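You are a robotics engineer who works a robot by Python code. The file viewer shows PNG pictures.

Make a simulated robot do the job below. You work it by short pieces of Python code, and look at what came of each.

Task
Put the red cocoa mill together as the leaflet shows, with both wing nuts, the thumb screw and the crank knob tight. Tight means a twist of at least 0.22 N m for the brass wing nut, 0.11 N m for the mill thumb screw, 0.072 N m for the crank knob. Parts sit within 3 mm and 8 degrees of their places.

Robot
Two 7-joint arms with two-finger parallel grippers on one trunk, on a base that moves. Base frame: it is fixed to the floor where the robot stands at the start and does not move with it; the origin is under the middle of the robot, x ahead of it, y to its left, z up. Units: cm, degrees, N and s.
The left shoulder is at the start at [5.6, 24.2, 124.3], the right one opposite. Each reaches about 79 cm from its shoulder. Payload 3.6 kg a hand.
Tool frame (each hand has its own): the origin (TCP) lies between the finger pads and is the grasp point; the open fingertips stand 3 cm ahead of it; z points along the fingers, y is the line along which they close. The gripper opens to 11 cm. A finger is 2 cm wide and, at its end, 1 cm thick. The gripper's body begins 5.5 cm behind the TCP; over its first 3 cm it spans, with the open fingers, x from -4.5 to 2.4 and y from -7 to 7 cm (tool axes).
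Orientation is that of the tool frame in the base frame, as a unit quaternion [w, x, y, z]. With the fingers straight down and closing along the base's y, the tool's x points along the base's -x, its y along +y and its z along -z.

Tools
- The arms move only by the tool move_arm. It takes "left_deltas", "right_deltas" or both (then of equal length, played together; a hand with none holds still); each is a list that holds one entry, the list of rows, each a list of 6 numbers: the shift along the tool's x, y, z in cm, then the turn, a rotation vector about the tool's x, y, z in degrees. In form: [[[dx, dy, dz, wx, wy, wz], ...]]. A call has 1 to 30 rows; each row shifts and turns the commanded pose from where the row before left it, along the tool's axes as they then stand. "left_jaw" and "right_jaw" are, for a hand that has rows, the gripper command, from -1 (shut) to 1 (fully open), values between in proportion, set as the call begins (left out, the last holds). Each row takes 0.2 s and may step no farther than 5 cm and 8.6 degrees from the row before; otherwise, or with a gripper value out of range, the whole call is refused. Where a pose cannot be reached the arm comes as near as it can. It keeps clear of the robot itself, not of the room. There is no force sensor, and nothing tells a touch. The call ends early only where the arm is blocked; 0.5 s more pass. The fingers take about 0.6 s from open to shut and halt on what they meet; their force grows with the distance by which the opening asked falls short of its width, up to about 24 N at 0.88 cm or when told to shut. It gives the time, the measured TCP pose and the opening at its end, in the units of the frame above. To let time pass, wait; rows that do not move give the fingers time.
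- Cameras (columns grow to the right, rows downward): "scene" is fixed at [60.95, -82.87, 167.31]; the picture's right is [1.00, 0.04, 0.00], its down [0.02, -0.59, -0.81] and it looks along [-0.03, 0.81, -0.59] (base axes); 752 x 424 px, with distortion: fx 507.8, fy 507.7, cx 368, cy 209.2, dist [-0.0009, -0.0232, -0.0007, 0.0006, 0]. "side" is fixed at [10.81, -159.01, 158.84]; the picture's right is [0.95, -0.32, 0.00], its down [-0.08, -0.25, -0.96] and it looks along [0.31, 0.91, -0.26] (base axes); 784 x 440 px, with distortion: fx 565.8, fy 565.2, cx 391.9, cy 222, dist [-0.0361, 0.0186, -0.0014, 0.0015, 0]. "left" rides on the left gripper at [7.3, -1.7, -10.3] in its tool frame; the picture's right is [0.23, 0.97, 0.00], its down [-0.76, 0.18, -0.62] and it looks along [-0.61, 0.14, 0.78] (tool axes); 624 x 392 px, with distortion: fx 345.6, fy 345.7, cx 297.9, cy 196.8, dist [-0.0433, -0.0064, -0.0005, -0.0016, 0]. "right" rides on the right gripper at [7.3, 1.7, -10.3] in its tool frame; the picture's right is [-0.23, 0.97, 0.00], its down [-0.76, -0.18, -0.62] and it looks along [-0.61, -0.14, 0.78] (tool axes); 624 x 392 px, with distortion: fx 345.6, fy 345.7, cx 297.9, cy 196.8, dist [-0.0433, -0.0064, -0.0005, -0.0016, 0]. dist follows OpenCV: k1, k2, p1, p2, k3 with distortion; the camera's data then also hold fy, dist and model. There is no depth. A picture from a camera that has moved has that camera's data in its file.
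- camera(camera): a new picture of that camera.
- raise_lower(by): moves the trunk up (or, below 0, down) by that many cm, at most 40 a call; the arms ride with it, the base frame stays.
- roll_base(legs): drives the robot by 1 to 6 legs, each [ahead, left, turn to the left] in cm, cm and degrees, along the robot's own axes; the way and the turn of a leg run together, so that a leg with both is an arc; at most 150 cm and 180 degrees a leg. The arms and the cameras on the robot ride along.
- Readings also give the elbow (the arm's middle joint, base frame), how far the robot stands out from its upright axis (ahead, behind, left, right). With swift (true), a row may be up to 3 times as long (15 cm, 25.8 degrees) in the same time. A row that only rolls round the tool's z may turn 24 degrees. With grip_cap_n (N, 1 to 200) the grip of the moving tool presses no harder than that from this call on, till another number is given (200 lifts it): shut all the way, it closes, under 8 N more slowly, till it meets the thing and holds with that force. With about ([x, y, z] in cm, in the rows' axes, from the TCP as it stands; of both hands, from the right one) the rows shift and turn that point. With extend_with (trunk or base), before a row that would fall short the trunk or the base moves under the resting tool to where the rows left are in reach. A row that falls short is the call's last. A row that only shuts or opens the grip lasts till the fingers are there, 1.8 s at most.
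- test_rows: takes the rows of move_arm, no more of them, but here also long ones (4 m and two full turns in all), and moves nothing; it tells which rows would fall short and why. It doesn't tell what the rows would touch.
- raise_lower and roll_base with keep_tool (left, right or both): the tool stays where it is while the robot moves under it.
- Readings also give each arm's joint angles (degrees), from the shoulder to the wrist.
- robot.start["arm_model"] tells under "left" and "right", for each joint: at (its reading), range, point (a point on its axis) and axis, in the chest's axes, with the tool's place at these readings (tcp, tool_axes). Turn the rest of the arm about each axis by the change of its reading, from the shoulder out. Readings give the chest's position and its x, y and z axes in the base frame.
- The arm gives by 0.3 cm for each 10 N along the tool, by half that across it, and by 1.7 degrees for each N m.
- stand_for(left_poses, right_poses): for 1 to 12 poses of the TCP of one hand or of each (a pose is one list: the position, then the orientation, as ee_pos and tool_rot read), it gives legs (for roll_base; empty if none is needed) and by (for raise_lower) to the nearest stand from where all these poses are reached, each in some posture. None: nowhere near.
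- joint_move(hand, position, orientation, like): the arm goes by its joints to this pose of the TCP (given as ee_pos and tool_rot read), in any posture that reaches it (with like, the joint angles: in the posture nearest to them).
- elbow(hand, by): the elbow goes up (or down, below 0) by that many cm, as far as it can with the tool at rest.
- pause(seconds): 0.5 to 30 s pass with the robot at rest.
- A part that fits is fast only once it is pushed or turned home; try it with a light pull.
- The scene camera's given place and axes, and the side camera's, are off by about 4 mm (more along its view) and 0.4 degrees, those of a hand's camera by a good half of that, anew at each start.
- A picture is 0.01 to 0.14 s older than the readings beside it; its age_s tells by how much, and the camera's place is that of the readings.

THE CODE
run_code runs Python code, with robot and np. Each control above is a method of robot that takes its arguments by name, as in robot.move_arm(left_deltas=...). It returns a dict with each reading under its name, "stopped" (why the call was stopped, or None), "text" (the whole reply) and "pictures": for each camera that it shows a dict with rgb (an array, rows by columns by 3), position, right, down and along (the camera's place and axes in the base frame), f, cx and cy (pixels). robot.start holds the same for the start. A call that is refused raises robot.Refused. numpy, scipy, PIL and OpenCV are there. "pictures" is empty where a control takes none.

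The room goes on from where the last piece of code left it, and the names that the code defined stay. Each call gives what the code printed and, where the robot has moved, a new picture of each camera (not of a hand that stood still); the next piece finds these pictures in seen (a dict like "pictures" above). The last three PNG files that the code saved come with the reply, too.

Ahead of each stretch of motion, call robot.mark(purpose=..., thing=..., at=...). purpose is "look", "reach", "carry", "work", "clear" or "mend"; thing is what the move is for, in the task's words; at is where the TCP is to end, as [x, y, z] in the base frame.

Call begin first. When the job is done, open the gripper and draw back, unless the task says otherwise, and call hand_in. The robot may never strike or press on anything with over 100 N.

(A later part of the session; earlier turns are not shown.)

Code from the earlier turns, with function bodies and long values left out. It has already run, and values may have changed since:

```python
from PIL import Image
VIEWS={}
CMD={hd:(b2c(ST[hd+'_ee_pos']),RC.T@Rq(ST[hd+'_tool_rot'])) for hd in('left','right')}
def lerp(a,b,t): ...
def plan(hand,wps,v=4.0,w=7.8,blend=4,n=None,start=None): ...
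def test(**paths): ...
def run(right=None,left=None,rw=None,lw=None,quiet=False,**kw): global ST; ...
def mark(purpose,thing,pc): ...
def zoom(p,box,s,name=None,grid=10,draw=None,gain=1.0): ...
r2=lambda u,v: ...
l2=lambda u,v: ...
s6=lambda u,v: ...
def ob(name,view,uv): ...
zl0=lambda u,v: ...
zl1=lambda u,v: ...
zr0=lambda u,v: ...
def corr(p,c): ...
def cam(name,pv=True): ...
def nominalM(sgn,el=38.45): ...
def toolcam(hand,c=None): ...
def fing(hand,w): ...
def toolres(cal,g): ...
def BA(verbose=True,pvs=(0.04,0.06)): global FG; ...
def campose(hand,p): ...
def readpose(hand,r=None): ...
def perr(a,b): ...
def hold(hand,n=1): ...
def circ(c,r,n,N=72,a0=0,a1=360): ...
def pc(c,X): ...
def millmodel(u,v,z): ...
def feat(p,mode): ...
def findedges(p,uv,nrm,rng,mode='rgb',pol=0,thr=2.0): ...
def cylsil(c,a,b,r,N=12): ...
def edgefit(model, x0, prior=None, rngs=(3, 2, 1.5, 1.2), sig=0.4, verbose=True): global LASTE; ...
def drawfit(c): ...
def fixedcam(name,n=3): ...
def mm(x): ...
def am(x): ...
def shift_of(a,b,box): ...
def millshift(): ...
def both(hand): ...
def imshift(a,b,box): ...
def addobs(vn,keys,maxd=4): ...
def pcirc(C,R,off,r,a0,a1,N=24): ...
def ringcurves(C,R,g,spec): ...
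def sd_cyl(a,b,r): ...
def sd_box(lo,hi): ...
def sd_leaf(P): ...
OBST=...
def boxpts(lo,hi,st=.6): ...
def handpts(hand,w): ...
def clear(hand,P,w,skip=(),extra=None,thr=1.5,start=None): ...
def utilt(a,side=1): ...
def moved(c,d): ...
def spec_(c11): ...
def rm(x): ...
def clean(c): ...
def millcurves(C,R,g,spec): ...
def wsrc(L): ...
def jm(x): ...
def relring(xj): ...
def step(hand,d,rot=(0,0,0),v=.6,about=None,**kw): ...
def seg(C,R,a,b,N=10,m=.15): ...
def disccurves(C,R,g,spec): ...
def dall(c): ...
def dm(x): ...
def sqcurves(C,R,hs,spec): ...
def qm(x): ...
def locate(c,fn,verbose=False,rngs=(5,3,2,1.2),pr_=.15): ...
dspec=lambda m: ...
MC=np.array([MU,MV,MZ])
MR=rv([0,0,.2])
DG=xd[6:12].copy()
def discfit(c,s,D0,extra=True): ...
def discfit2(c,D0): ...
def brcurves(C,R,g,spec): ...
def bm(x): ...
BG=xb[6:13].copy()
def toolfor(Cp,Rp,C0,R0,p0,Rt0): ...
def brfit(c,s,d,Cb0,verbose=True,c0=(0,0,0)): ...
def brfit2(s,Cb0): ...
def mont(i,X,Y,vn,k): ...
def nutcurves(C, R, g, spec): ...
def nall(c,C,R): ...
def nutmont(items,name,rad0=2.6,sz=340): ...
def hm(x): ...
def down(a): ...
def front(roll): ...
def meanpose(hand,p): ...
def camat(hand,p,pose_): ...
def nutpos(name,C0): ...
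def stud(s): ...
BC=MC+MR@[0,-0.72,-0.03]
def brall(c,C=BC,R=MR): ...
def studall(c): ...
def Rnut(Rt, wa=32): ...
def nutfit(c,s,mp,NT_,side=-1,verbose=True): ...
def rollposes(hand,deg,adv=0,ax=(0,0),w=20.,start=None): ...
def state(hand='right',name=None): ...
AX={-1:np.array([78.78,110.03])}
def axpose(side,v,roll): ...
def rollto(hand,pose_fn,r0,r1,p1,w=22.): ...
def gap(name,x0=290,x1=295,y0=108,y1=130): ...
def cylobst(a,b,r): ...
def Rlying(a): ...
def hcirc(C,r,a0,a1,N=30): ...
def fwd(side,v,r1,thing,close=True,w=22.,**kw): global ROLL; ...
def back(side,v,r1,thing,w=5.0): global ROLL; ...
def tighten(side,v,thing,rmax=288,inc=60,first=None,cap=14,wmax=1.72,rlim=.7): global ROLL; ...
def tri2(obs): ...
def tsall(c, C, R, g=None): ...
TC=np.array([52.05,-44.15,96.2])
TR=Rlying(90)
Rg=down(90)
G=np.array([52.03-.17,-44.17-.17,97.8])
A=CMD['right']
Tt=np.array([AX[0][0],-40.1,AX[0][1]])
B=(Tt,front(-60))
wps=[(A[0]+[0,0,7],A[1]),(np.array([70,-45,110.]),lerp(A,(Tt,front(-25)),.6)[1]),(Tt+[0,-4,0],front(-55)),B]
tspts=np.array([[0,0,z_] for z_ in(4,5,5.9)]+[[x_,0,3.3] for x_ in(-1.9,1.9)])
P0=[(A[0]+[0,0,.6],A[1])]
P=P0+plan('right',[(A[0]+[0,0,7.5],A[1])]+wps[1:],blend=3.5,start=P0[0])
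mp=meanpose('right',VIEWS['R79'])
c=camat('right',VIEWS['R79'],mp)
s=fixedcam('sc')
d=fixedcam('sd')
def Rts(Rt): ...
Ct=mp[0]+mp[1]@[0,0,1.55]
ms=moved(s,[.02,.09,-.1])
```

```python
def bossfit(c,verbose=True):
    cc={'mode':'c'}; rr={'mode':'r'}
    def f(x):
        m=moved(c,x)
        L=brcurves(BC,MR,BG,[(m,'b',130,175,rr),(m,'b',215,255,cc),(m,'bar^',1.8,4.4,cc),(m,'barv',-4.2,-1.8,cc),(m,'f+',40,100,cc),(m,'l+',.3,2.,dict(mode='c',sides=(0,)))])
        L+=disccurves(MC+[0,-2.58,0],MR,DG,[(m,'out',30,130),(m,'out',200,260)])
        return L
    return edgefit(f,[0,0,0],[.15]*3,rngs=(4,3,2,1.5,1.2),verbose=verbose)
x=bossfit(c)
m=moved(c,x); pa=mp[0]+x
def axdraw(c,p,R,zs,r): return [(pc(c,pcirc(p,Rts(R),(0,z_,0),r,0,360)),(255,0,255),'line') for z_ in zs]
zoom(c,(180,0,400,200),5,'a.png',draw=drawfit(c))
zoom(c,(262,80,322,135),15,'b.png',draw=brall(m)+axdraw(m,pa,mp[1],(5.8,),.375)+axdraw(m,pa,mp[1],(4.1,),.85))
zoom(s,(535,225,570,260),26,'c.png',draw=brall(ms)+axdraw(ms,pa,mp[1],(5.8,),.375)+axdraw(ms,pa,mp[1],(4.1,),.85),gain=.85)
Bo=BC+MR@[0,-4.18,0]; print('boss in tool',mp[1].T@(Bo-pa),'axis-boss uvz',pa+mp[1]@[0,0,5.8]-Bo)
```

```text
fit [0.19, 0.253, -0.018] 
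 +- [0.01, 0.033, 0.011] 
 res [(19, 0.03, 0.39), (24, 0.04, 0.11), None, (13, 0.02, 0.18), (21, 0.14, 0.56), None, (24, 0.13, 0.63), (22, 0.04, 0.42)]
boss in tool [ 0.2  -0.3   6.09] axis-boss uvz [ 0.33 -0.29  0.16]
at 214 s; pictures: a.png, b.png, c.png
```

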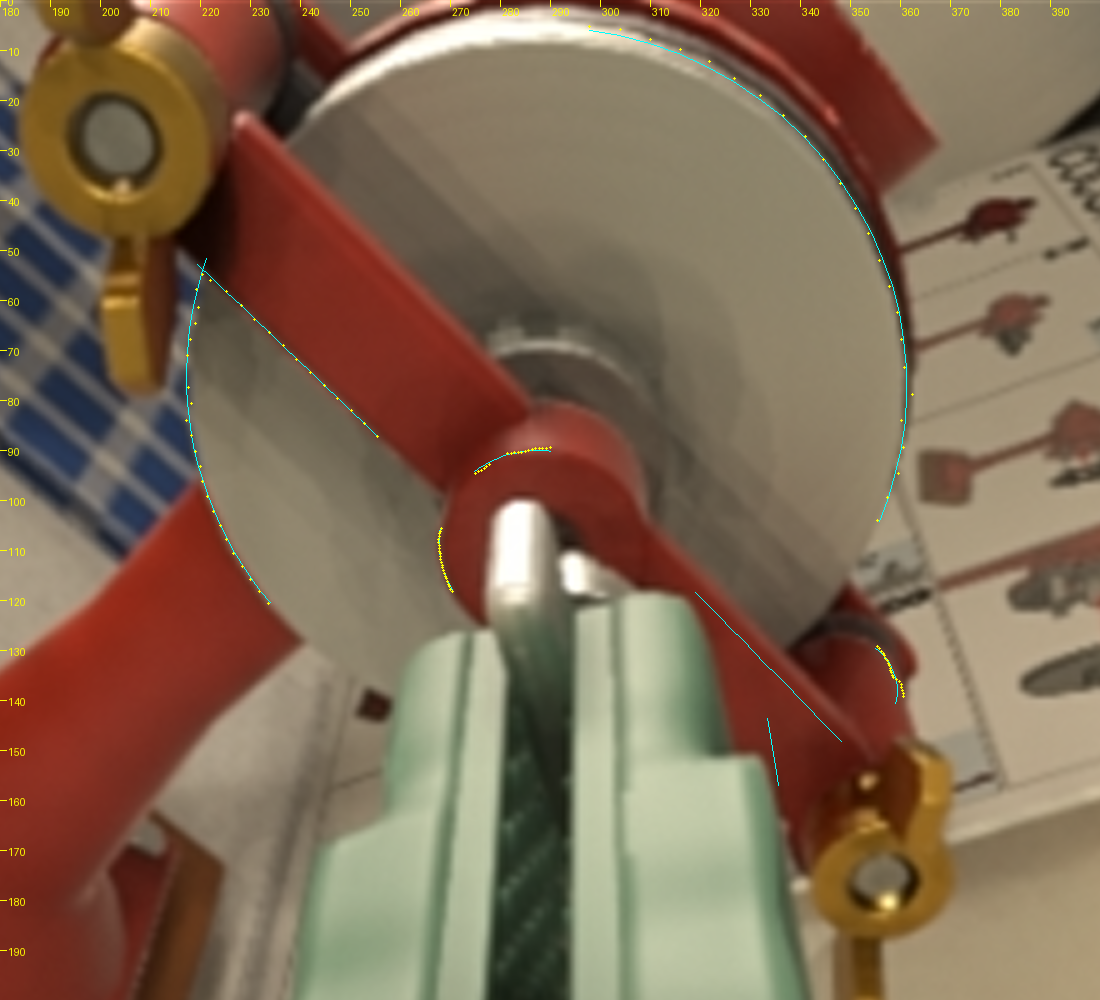

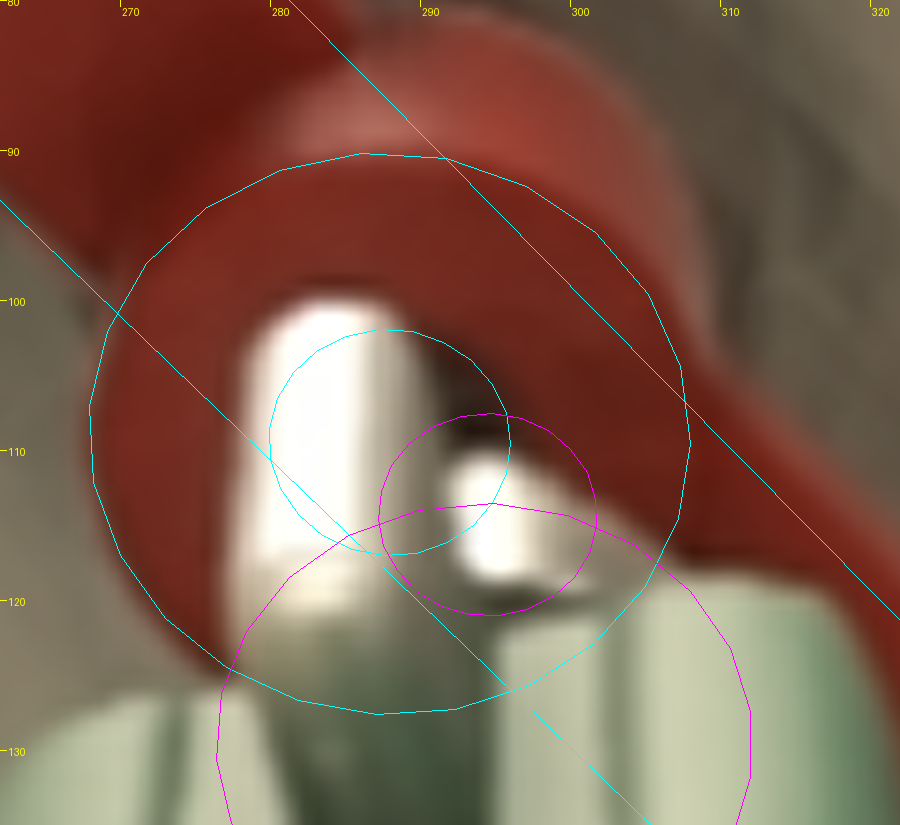

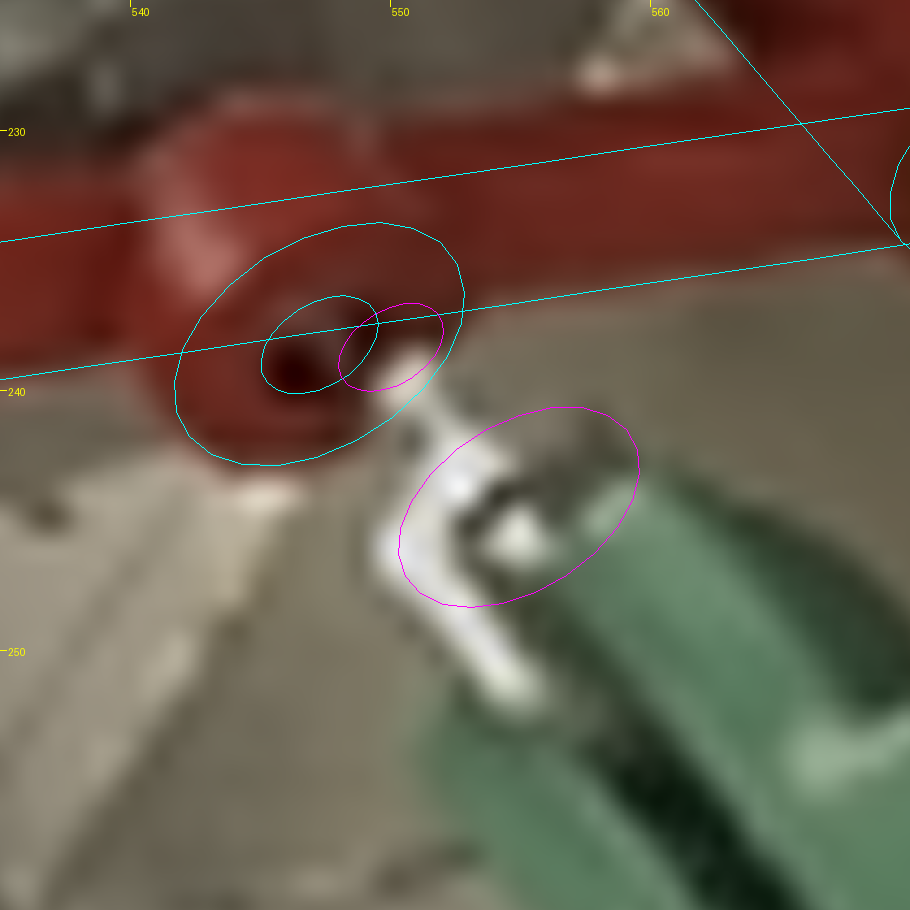

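```python
tgt=np.array([84.25,-39.75,109.96]); mark('carry','thumb screw',tgt)
r=run(right=plan('right',[(tgt,front(-60))],v=.25),quiet=True); state('right','R80')
mp=meanpose('right',VIEWS['R80']); c=camat('right',VIEWS['R80'],mp); s=fixedcam('sc'); ms=moved(s,[.02,.09,-.1]); print(mp[0])
x=bossfit(c); m=moved(c,x); pa=mp[0]+x
zoom(c,(262,80,322,135),15,'b.png',draw=brall(m)+axdraw(m,pa,mp[1],(5.8,),.375))
zoom(s,(535,225,570,260),26,'c.png',draw=brall(ms)+axdraw(ms,mp[0],mp[1],(5.8,),.375),gain=.85)
print('boss in tool',mp[1].T@(Bo-pa),'axis-boss uvz',pa+mp[1]@[0,0,5.8]-Bo,'by readings',mp[0]+mp[1]@[0,0,5.8]-Bo)
```

```text
tool err xyz [0.03 0.31 0.27] rot [ 0.09  0.11 -0.23] uvz [0.12 0.27 0.29] w 0.43 v -39.48 j7 -149.1 elb [ 58.9 -68.4 101.3] t 215.4
[ 84.37 -39.48 110.25]
fit [0.065, 0.245, -0.012] 
 +- [0.011, 0.034, 0.012] 
 res [(16, -0.01, 0.46), (24, 0.02, 0.12), None, (14, -0.15, 0.38), (22, -0.23, 0.57), None, (23, 0.32, 0.65), (21, 0.13, 0.4)]
boss in tool [-0.03 -0.17  5.79] axis-boss uvz [0.06 0.01 0.16] by readings [-0.01 -0.23  0.17]
at 215 s; pictures: scene, right, side, b.png, c.png
```

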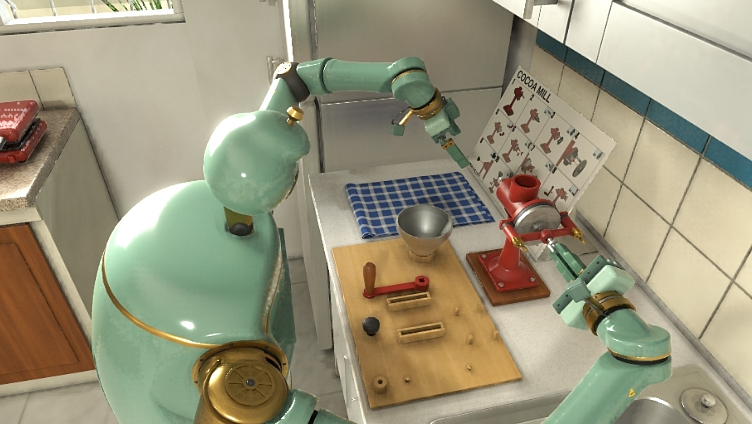

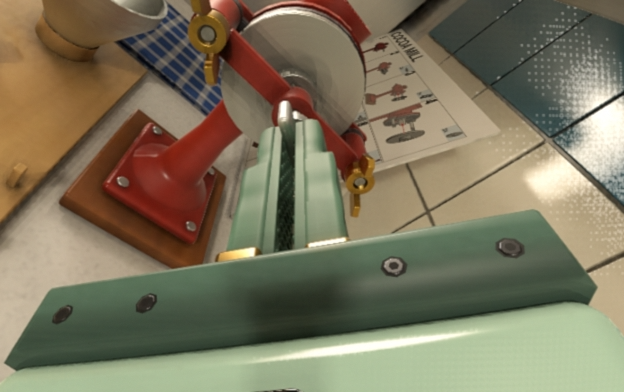

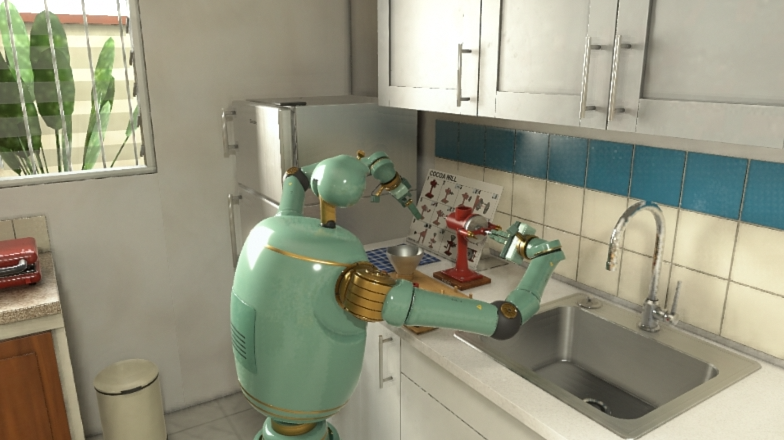

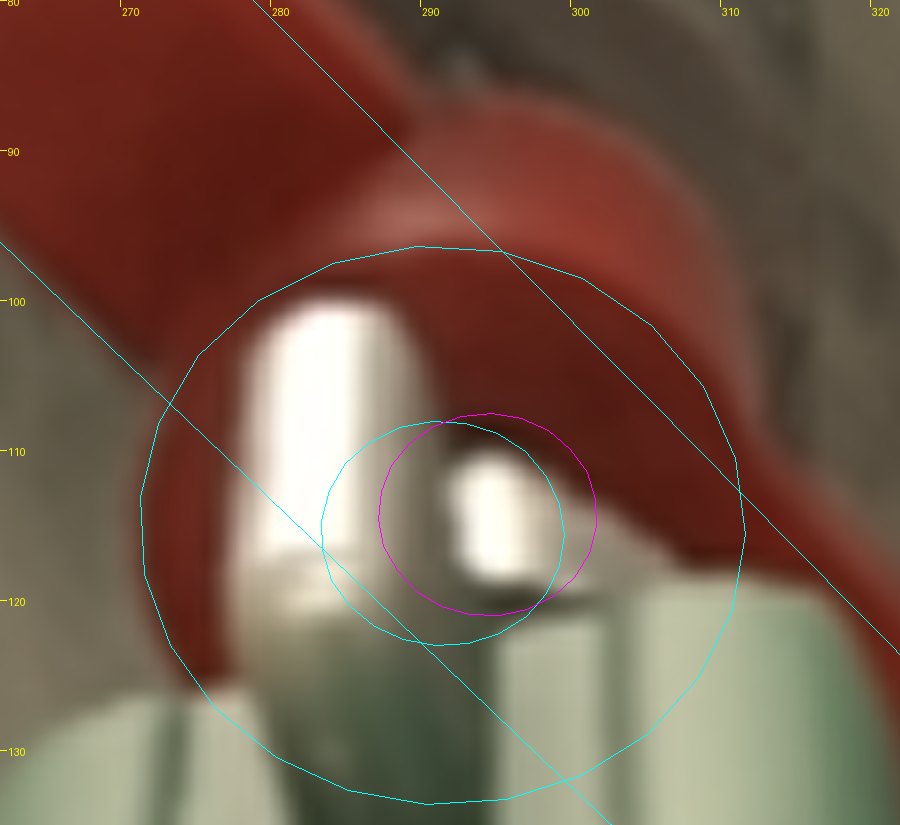

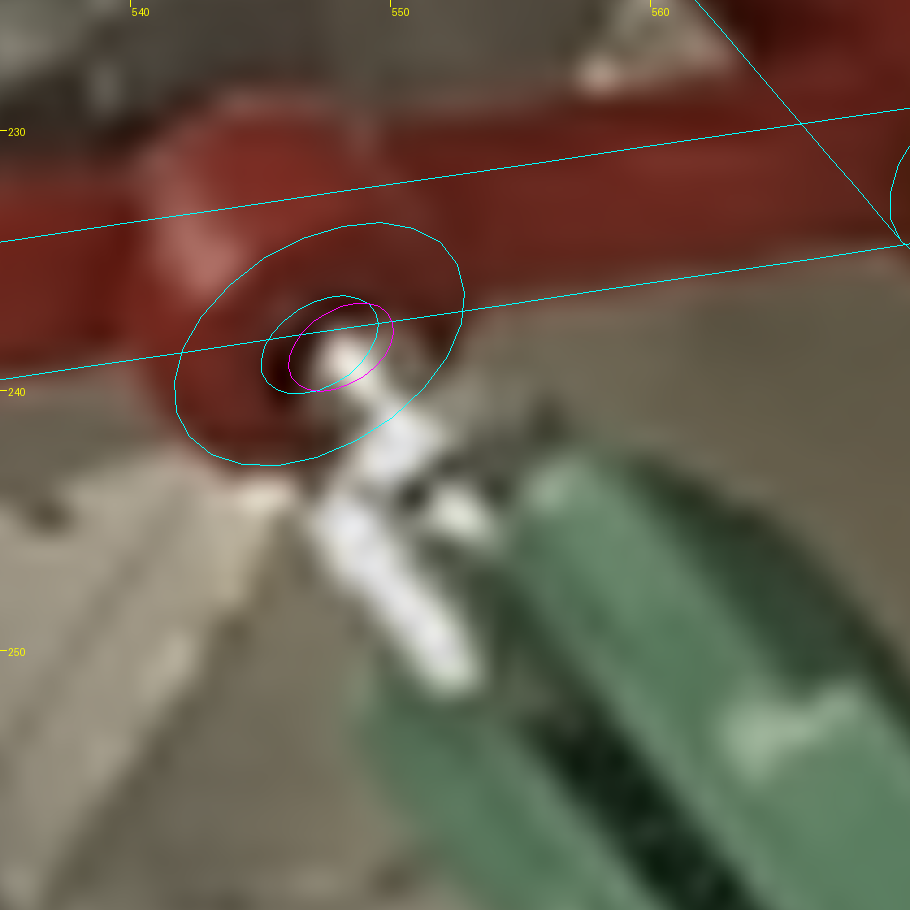

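```python
p0=CMD['right'][0]; tgt=p0+[0,.75,-.2]; mark('carry','thumb screw',tgt)
r=run(right=plan('right',[(p0+[0,.1,-.2],front(-60)),(tgt,front(-60))],v=.25,blend=.1),quiet=True); state('right','R81')
def bosslook(name):
    global mp,c,s,ms
    mp=meanpose('right',VIEWS[name]); c=camat('right',VIEWS[name],mp); s=fixedcam('sc'); ms=moved(s,[.02,.09,-.1]); print(mp[0])
    x=bossfit(c,False); m=moved(c,x); pa=mp[0]+x
    zoom(c,(262,80,322,135),12,'b.png',draw=brall(m)+axdraw(m,pa,mp[1],(5.8,),.375))
    zoom(s,(535,225,570,260),20,'c.png',gain=.85)
    print('boss in tool',mp[1].T@(Bo-pa),'by readings',mp[0]+mp[1]@[0,0,5.8]-Bo)
bosslook('R81'); print('plate shift',imshift(VIEWS['R80'],VIEWS['R81'],(278,102,300,135)))
```

```text
tool err xyz [0.06 0.14 0.15] rot [ 0.08  0.15 -0.26] uvz [0.02 0.15 0.15] w 0.43 v -38.85 j7 -148.6 elb [ 59.  -68.  100.9] t 216.9
[ 84.27 -38.85 109.91]
boss in tool [0.04 0.04 5.11] by readings [-0.12  0.4  -0.16]
plate shift (array([0.01, 0.68], dtype=float32), 0.987)
at 217 s; pictures: scene, right, side, b.png, c.png
```

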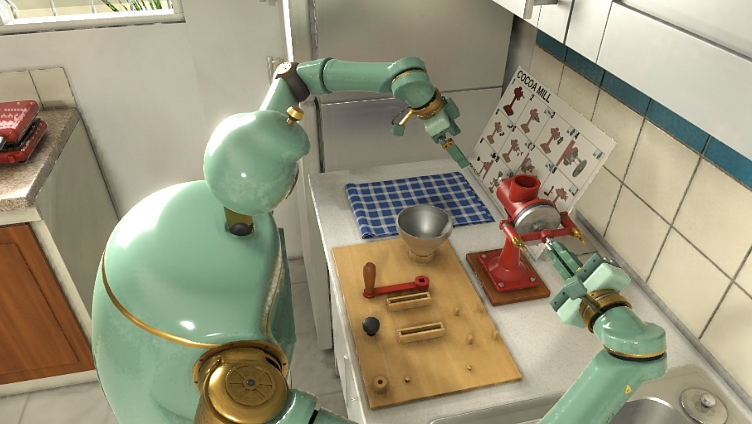

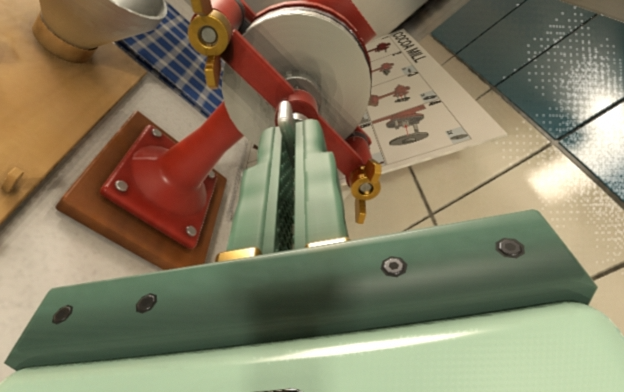

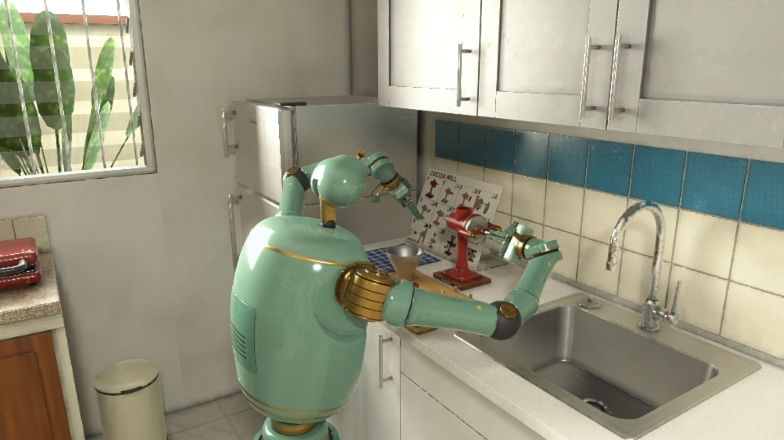

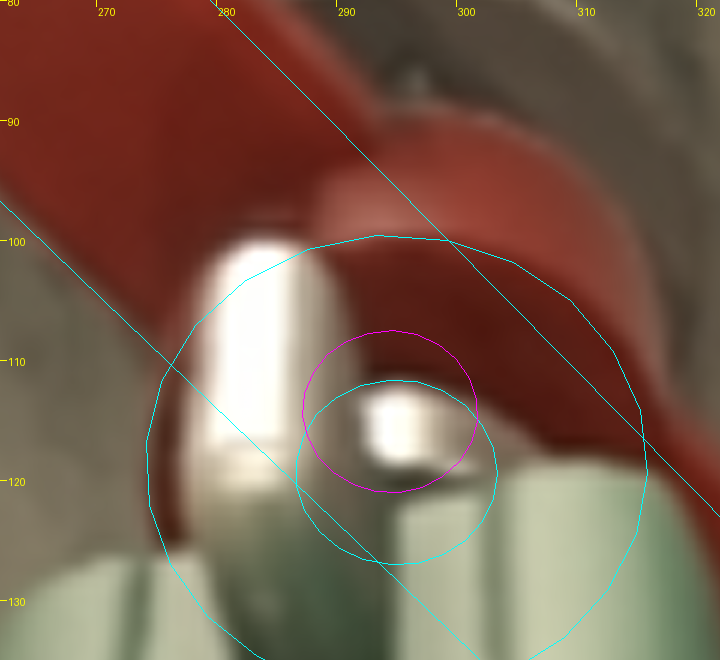

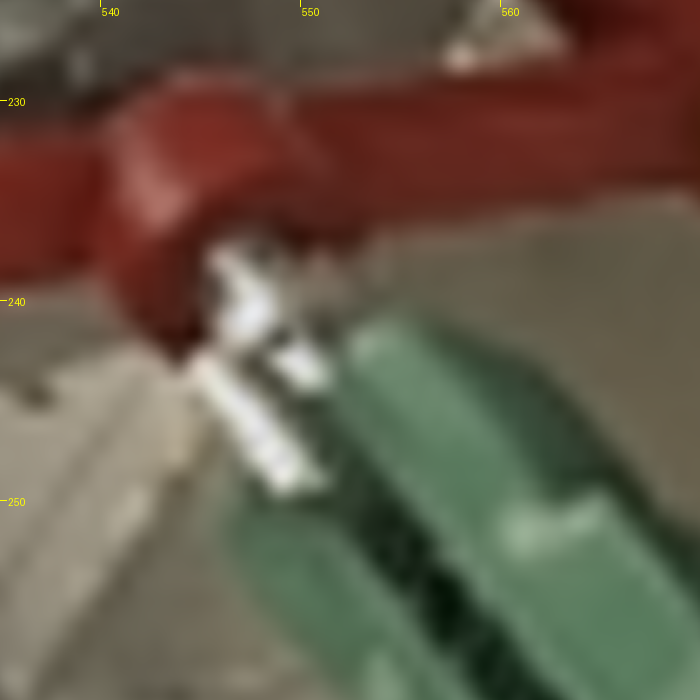

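```python
mark('work','thumb screw',CMD['right'][0]+[0,.6,0])
r=step('right',[.04,.6,.06],v=.3,quiet=True); state('right','R82'); bosslook('R82')
```

```text
tool err xyz [-0.01  0.19 -0.06] rot [-0.01  0.03 -0.23] uvz [ 0.1  -0.06  0.16] w 0.43 v -38.46 j7 -148.2 elb [ 58.9 -68.3 101. ] t 217.7
[ 84.39 -38.46 109.98]
boss in tool [ 0.06 -0.01  4.81] by readings [ 0.02  0.79 -0.08]
at 218 s; pictures: scene, side, b.png, c.png
```

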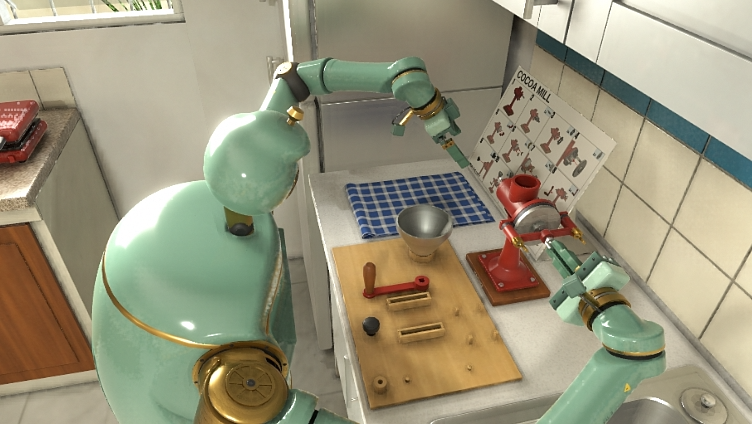

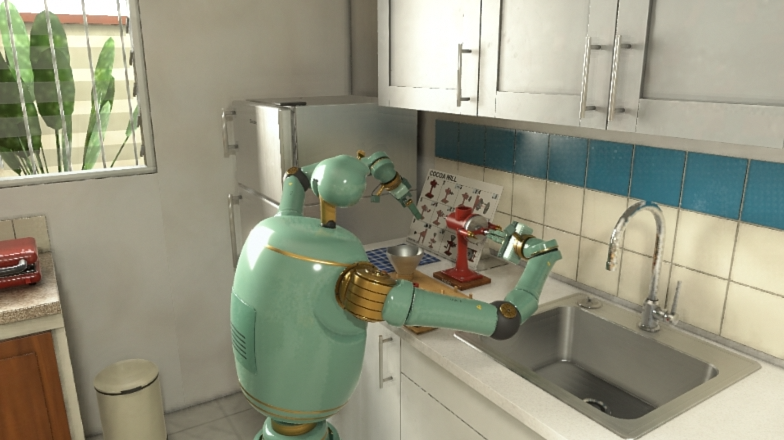

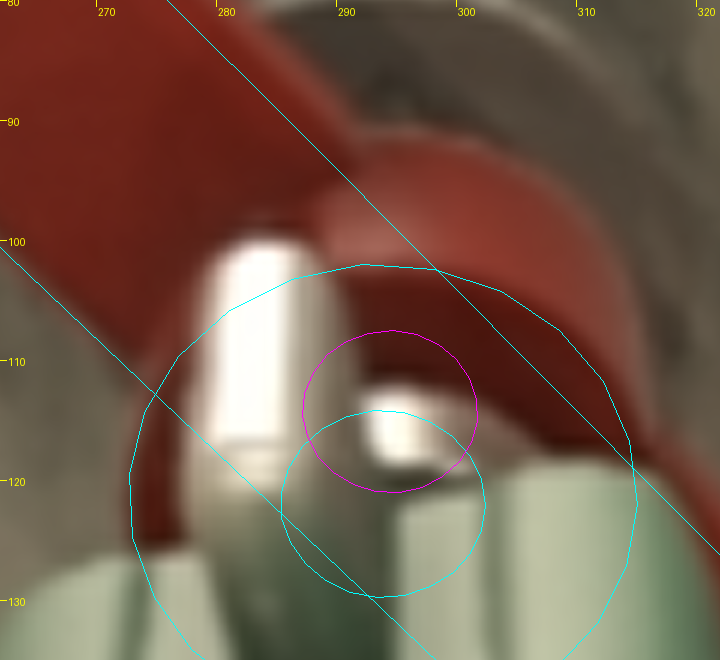

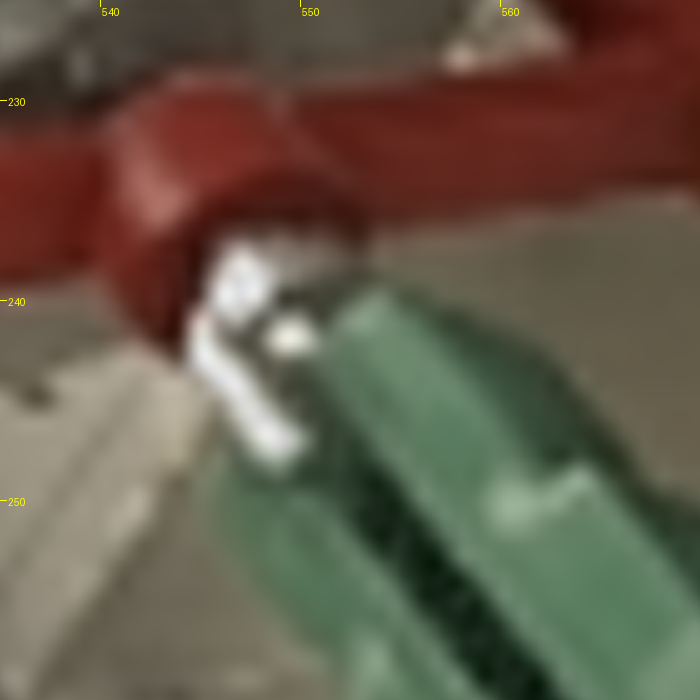

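```python
AX[0]=np.array([84.37,109.99])
p0=CMD['right'][0]; P=[(p0+[0,.2,0],front(-60))]; CM=CMD['right']; CMD['right']=P[0]
p1=np.array([AX[0][0],p0[1]+.33,AX[0][1]]); P+=rollto('right',front,-60,285,p1); CMD['right']=CM
test(right=P)
mark('work','thumb screw',p1)
r=run(right=P,quiet=True); ROLL=285.; state('right','R83')
r=step('right',[0,-.7,0],v=.35,quiet=True); state('right','R84')
ims=[]
for n in('R82','R83','R84'):
    v=VIEWS[n]; sub=dict(v); a=np.asarray(v['rgb'],np.float32); sub['rgb']=255*(a/255)**.7
    ims.append(np.array(zoom(sub,(268,80,320,135),9,grid=5)))
Image.fromarray(np.hstack(ims)).save('a.png')
test(right=rollto('right',front,285,-75,CMD['right'][0]))
```

```text
{'right': 18} every row is in reach
tool err xyz [-0.01 -0.04 -0.3 ] rot [ 0.27 -0.01 -0.13] uvz [-0.   -0.3  -0.04] w 0.43 v -38.37 j7 164.9 elb [ 58.9 -70.1 113.9] t 221.7
tool err xyz [-0.01 -0.03  0.4 ] rot [ 0.31 -0.   -0.1 ] uvz [ 0.    0.4  -0.04] w 0.43 v -38.37 j7 164.9 elb [ 58.7 -70.2 114.2] t 222.6
{'right': 18} every row is in reach
at 223 s; pictures: scene, right, side, a.png
```

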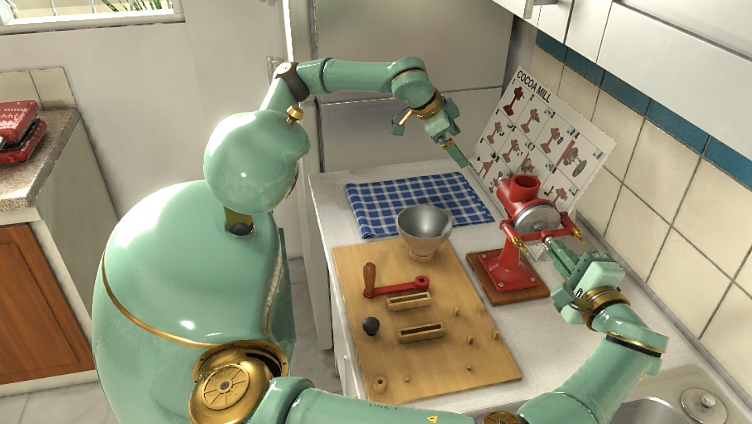

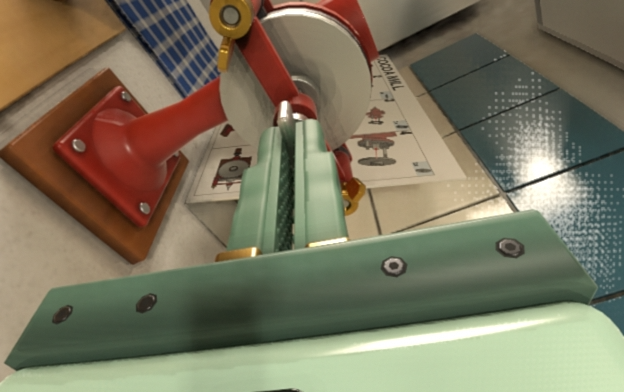

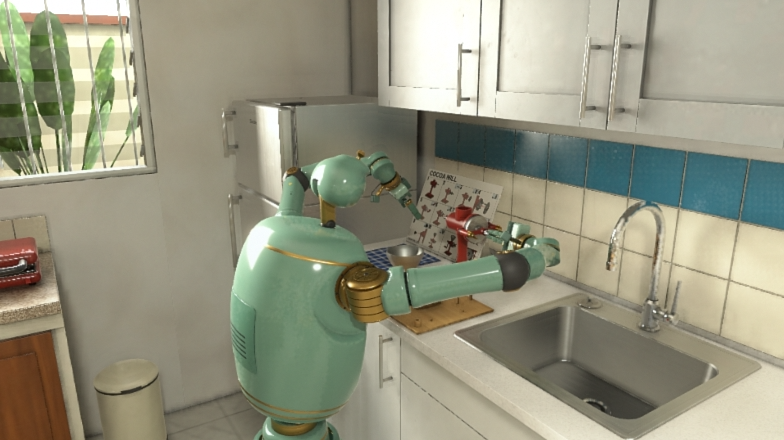

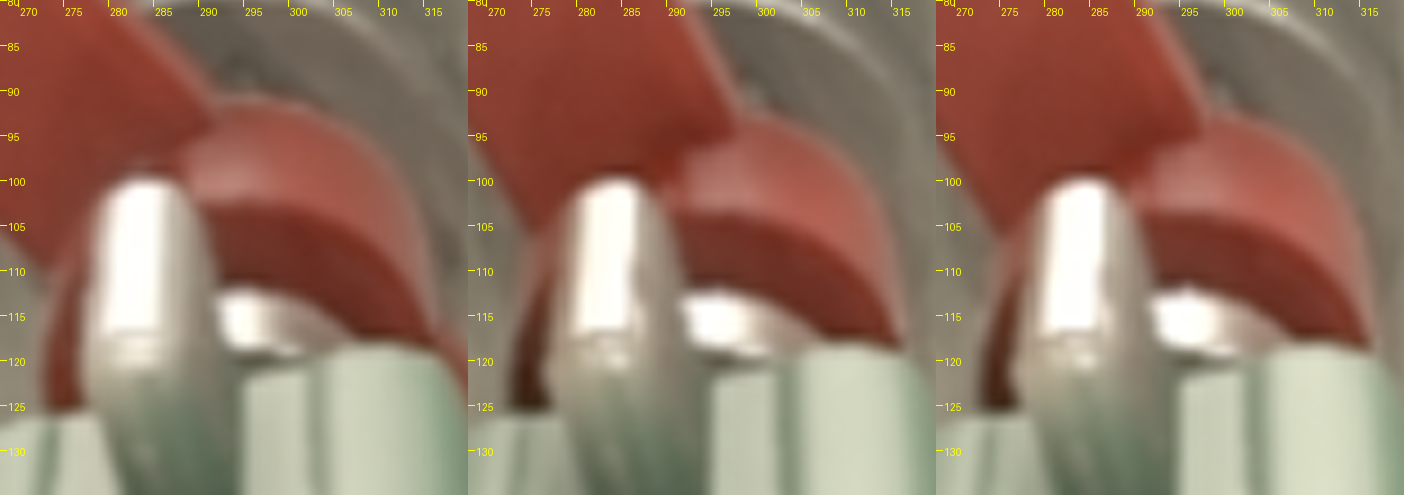

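```python
back(0,-38.42,-75,'thumb screw',w=4.8); state('right','R85')
zoom(VIEWS['R85'],(230,60,370,210),6,'a.png',gain=1.2)
if not ST['stopped']:
    fwd(0,-38.3,285,'thumb screw'); state('right','R86')
if not ST['stopped'] and ST['right_gripper_width']<.5:
    back(0,-38.33,-75,'thumb screw',w=4.8); state('right','R87')
    zoom(VIEWS['R87'],(230,60,370,210),6,'b.png',gain=1.2)
ims=[]
for n in('R84','R86','R85','R87'):
    v=VIEWS[n]; sub=dict(v); a=np.asarray(v['rgb'],np.float32); sub['rgb']=255*(a/255)**.7
    ims.append(np.array(zoom(sub,(275,85,320,135),8,grid=5)))
Image.fromarray(np.hstack(ims)).save('c.png')
```

```text
tool err xyz [0.07 0.24 0.11] rot [-0.15 -0.12 -0.44] uvz [-0.    0.11  0.25] w 4.78 v -38.31 j7 -162.5 elb [ 59.1 -67.3 100.9] t 227.1
tool err xyz [-0.01 -0.06  0.13] rot [0.21 0.22 0.47] uvz [-0.    0.13 -0.06] w 0.4 v -38.17 j7 165.2 elb [ 59.  -69.9 114. ] t 231.6
tool err xyz [0.07 0.18 0.26] rot [-0.21 -0.08 -0.6 ] uvz [-0.02  0.26  0.2 ] w 4.8 v -38.07 j7 -162.6 elb [ 59.  -67.6 100.9] t 236.1
at 236 s; pictures: scene, right, side, a.png, b.png, c.png
```

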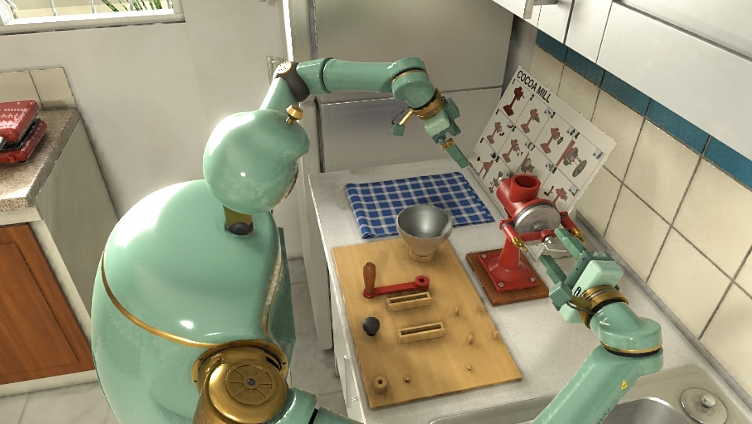

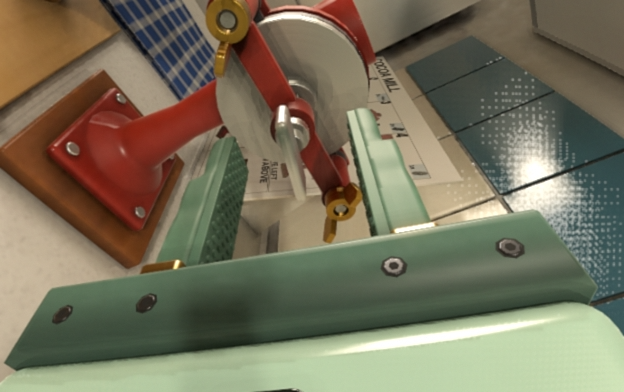

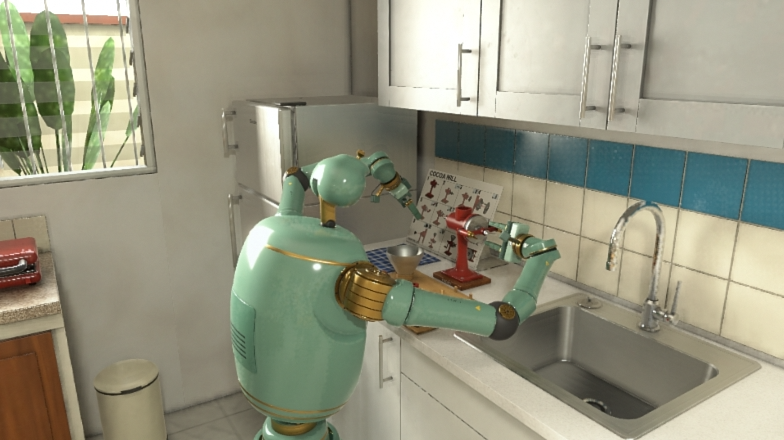

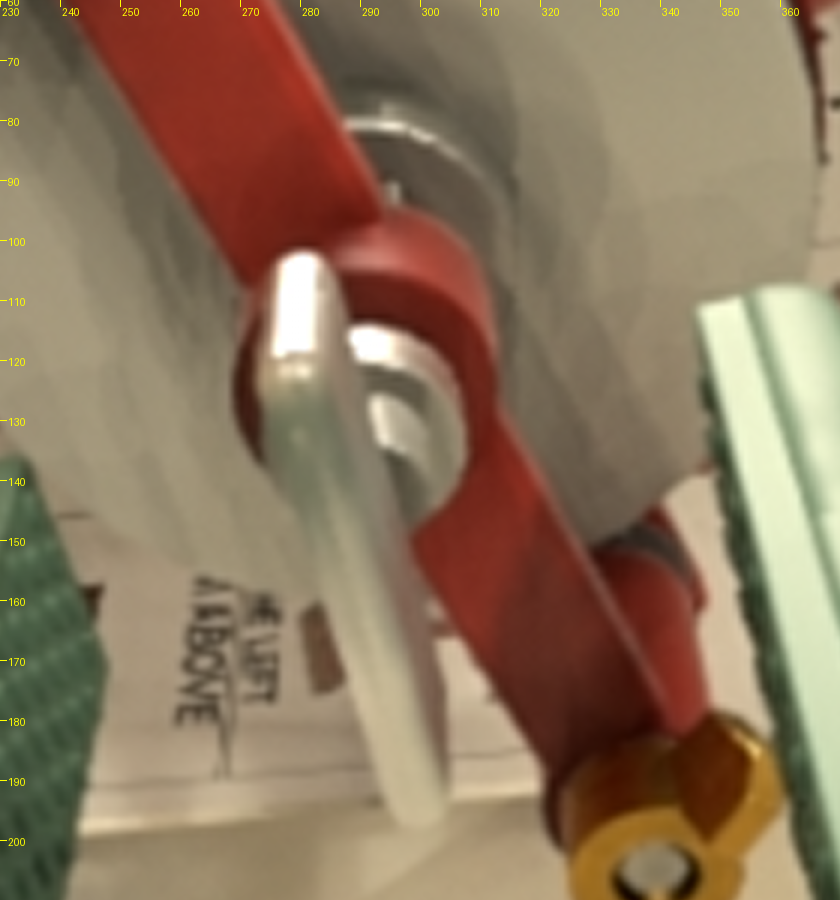

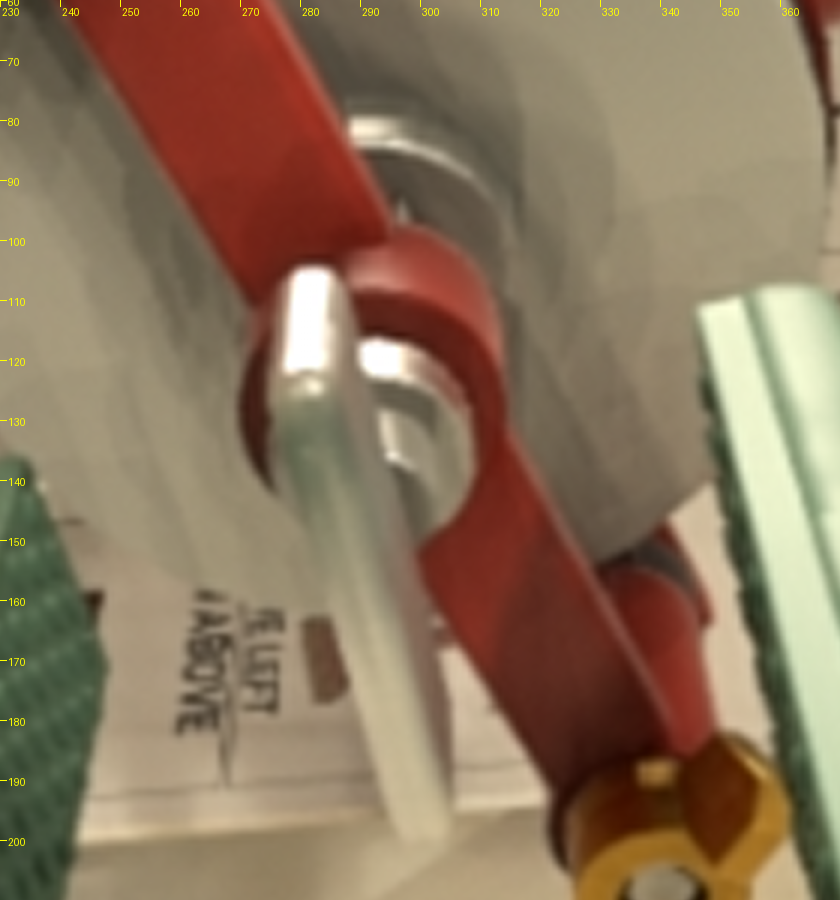

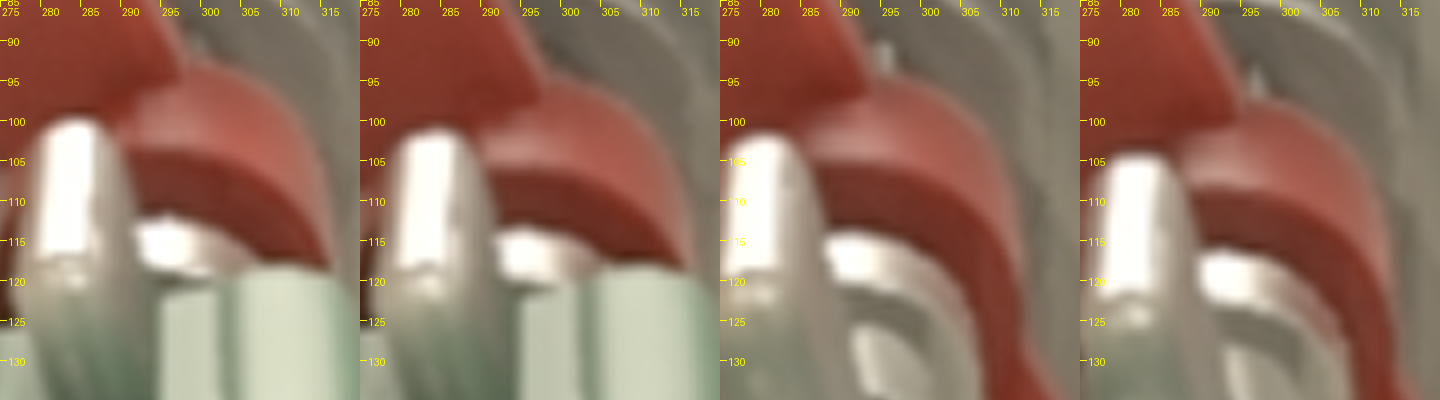

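```python
def tgap(name):
    a=np.asarray(VIEWS[name]['rgb'],np.float32); g=a[...,1]; r_=a[...,0]
    col=g[100:128,293:297].mean(1); k=int(np.argmax(col>150)); yc=100+k-1+(150-col[k-1])/(col[k]-col[k-1])
    cr=r_[96:int(yc)-1,293:297].mean(1); lo=cr[-3:].min(); hi=cr.max(); h=(lo+hi)/2; j=np.where(cr>h)[0][-1]; yb=96+j+(cr[j]-h)/(cr[j]-cr[j+1])
    print(name,'boss',round(yb,2),'collar',round(yc,2),'gap',round(yc-yb,2))
def back(side,v,r1,thing,w=5.0,dz=0):
    global ROLL
    p1=axpose(side,v,r1)[0]+[0,0,dz]; mark('work',thing,p1)
    r=run(right=hold('right',1)+rollto('right',front,ROLL,r1,p1),rw=w,quiet=True); ROLL=r1; return r
fwd(0,-38.23,285,'thumb screw'); state('right','R88')
if not ST['stopped'] and ST['right_gripper_width']<.5:
    back(0,-38.3,-75,'thumb screw',w=4.8,dz=-.15); state('right','R89')
    fwd(0,-38.17,285,'thumb screw'); state('right','R90')
for n in('R82','R84','R86','R88','R90','R85','R87','R89'): tgap(n)
ims=[]
for n in('R84','R86','R88','R90'):
    v=VIEWS[n]; sub=dict(v); a=np.asarray(v['rgb'],np.float32); sub['rgb']=255*(a/255)**.7
    ims.append(np.array(zoom(sub,(275,85,320,135),8,grid=5)))
Image.fromarray(np.hstack(ims)).save('c.png')
```

```text
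tool err xyz [ 0.12 -0.01  0.35] rot [0.21 0.21 0.02] uvz [-0.12  0.35  0.02] w 0.39 v -37.88 j7 165.1 elb [ 58.8 -70.  114. ] t 240.9
tool err xyz [-0.01  0.13  0.53] rot [-0.23  0.15 -0.41] uvz [0.05 0.53 0.13] w 4.81 v -37.77 j7 -162.4 elb [ 59.  -67.2 100.6] t 245.3
tool err xyz [-0.09 -0.08  0.45] rot [ 0.16 -0.09 -0.17] uvz [ 0.06  0.45 -0.1 ] w 0.42 v -37.72 j7 166.2 elb [ 58.8 -69.9 113.6] t 250.0
R82 boss 102.65 collar 112.81 gap 10.16
R84 boss 103.67 collar 112.75 gap 9.08
R86 boss 105.93 collar 114.16 gap 8.23
R88 boss 108.42 collar 115.62 gap 7.2
R90 boss 106.45 collar 113.28 gap 6.84
R85 boss 105.66 collar 115.17 gap 9.51
R87 boss 108.77 collar 117.04 gap 8.28
R89 boss 108.27 collar 115.7 gap 7.43
at 250 s; pictures: scene, right, side, c.png
```

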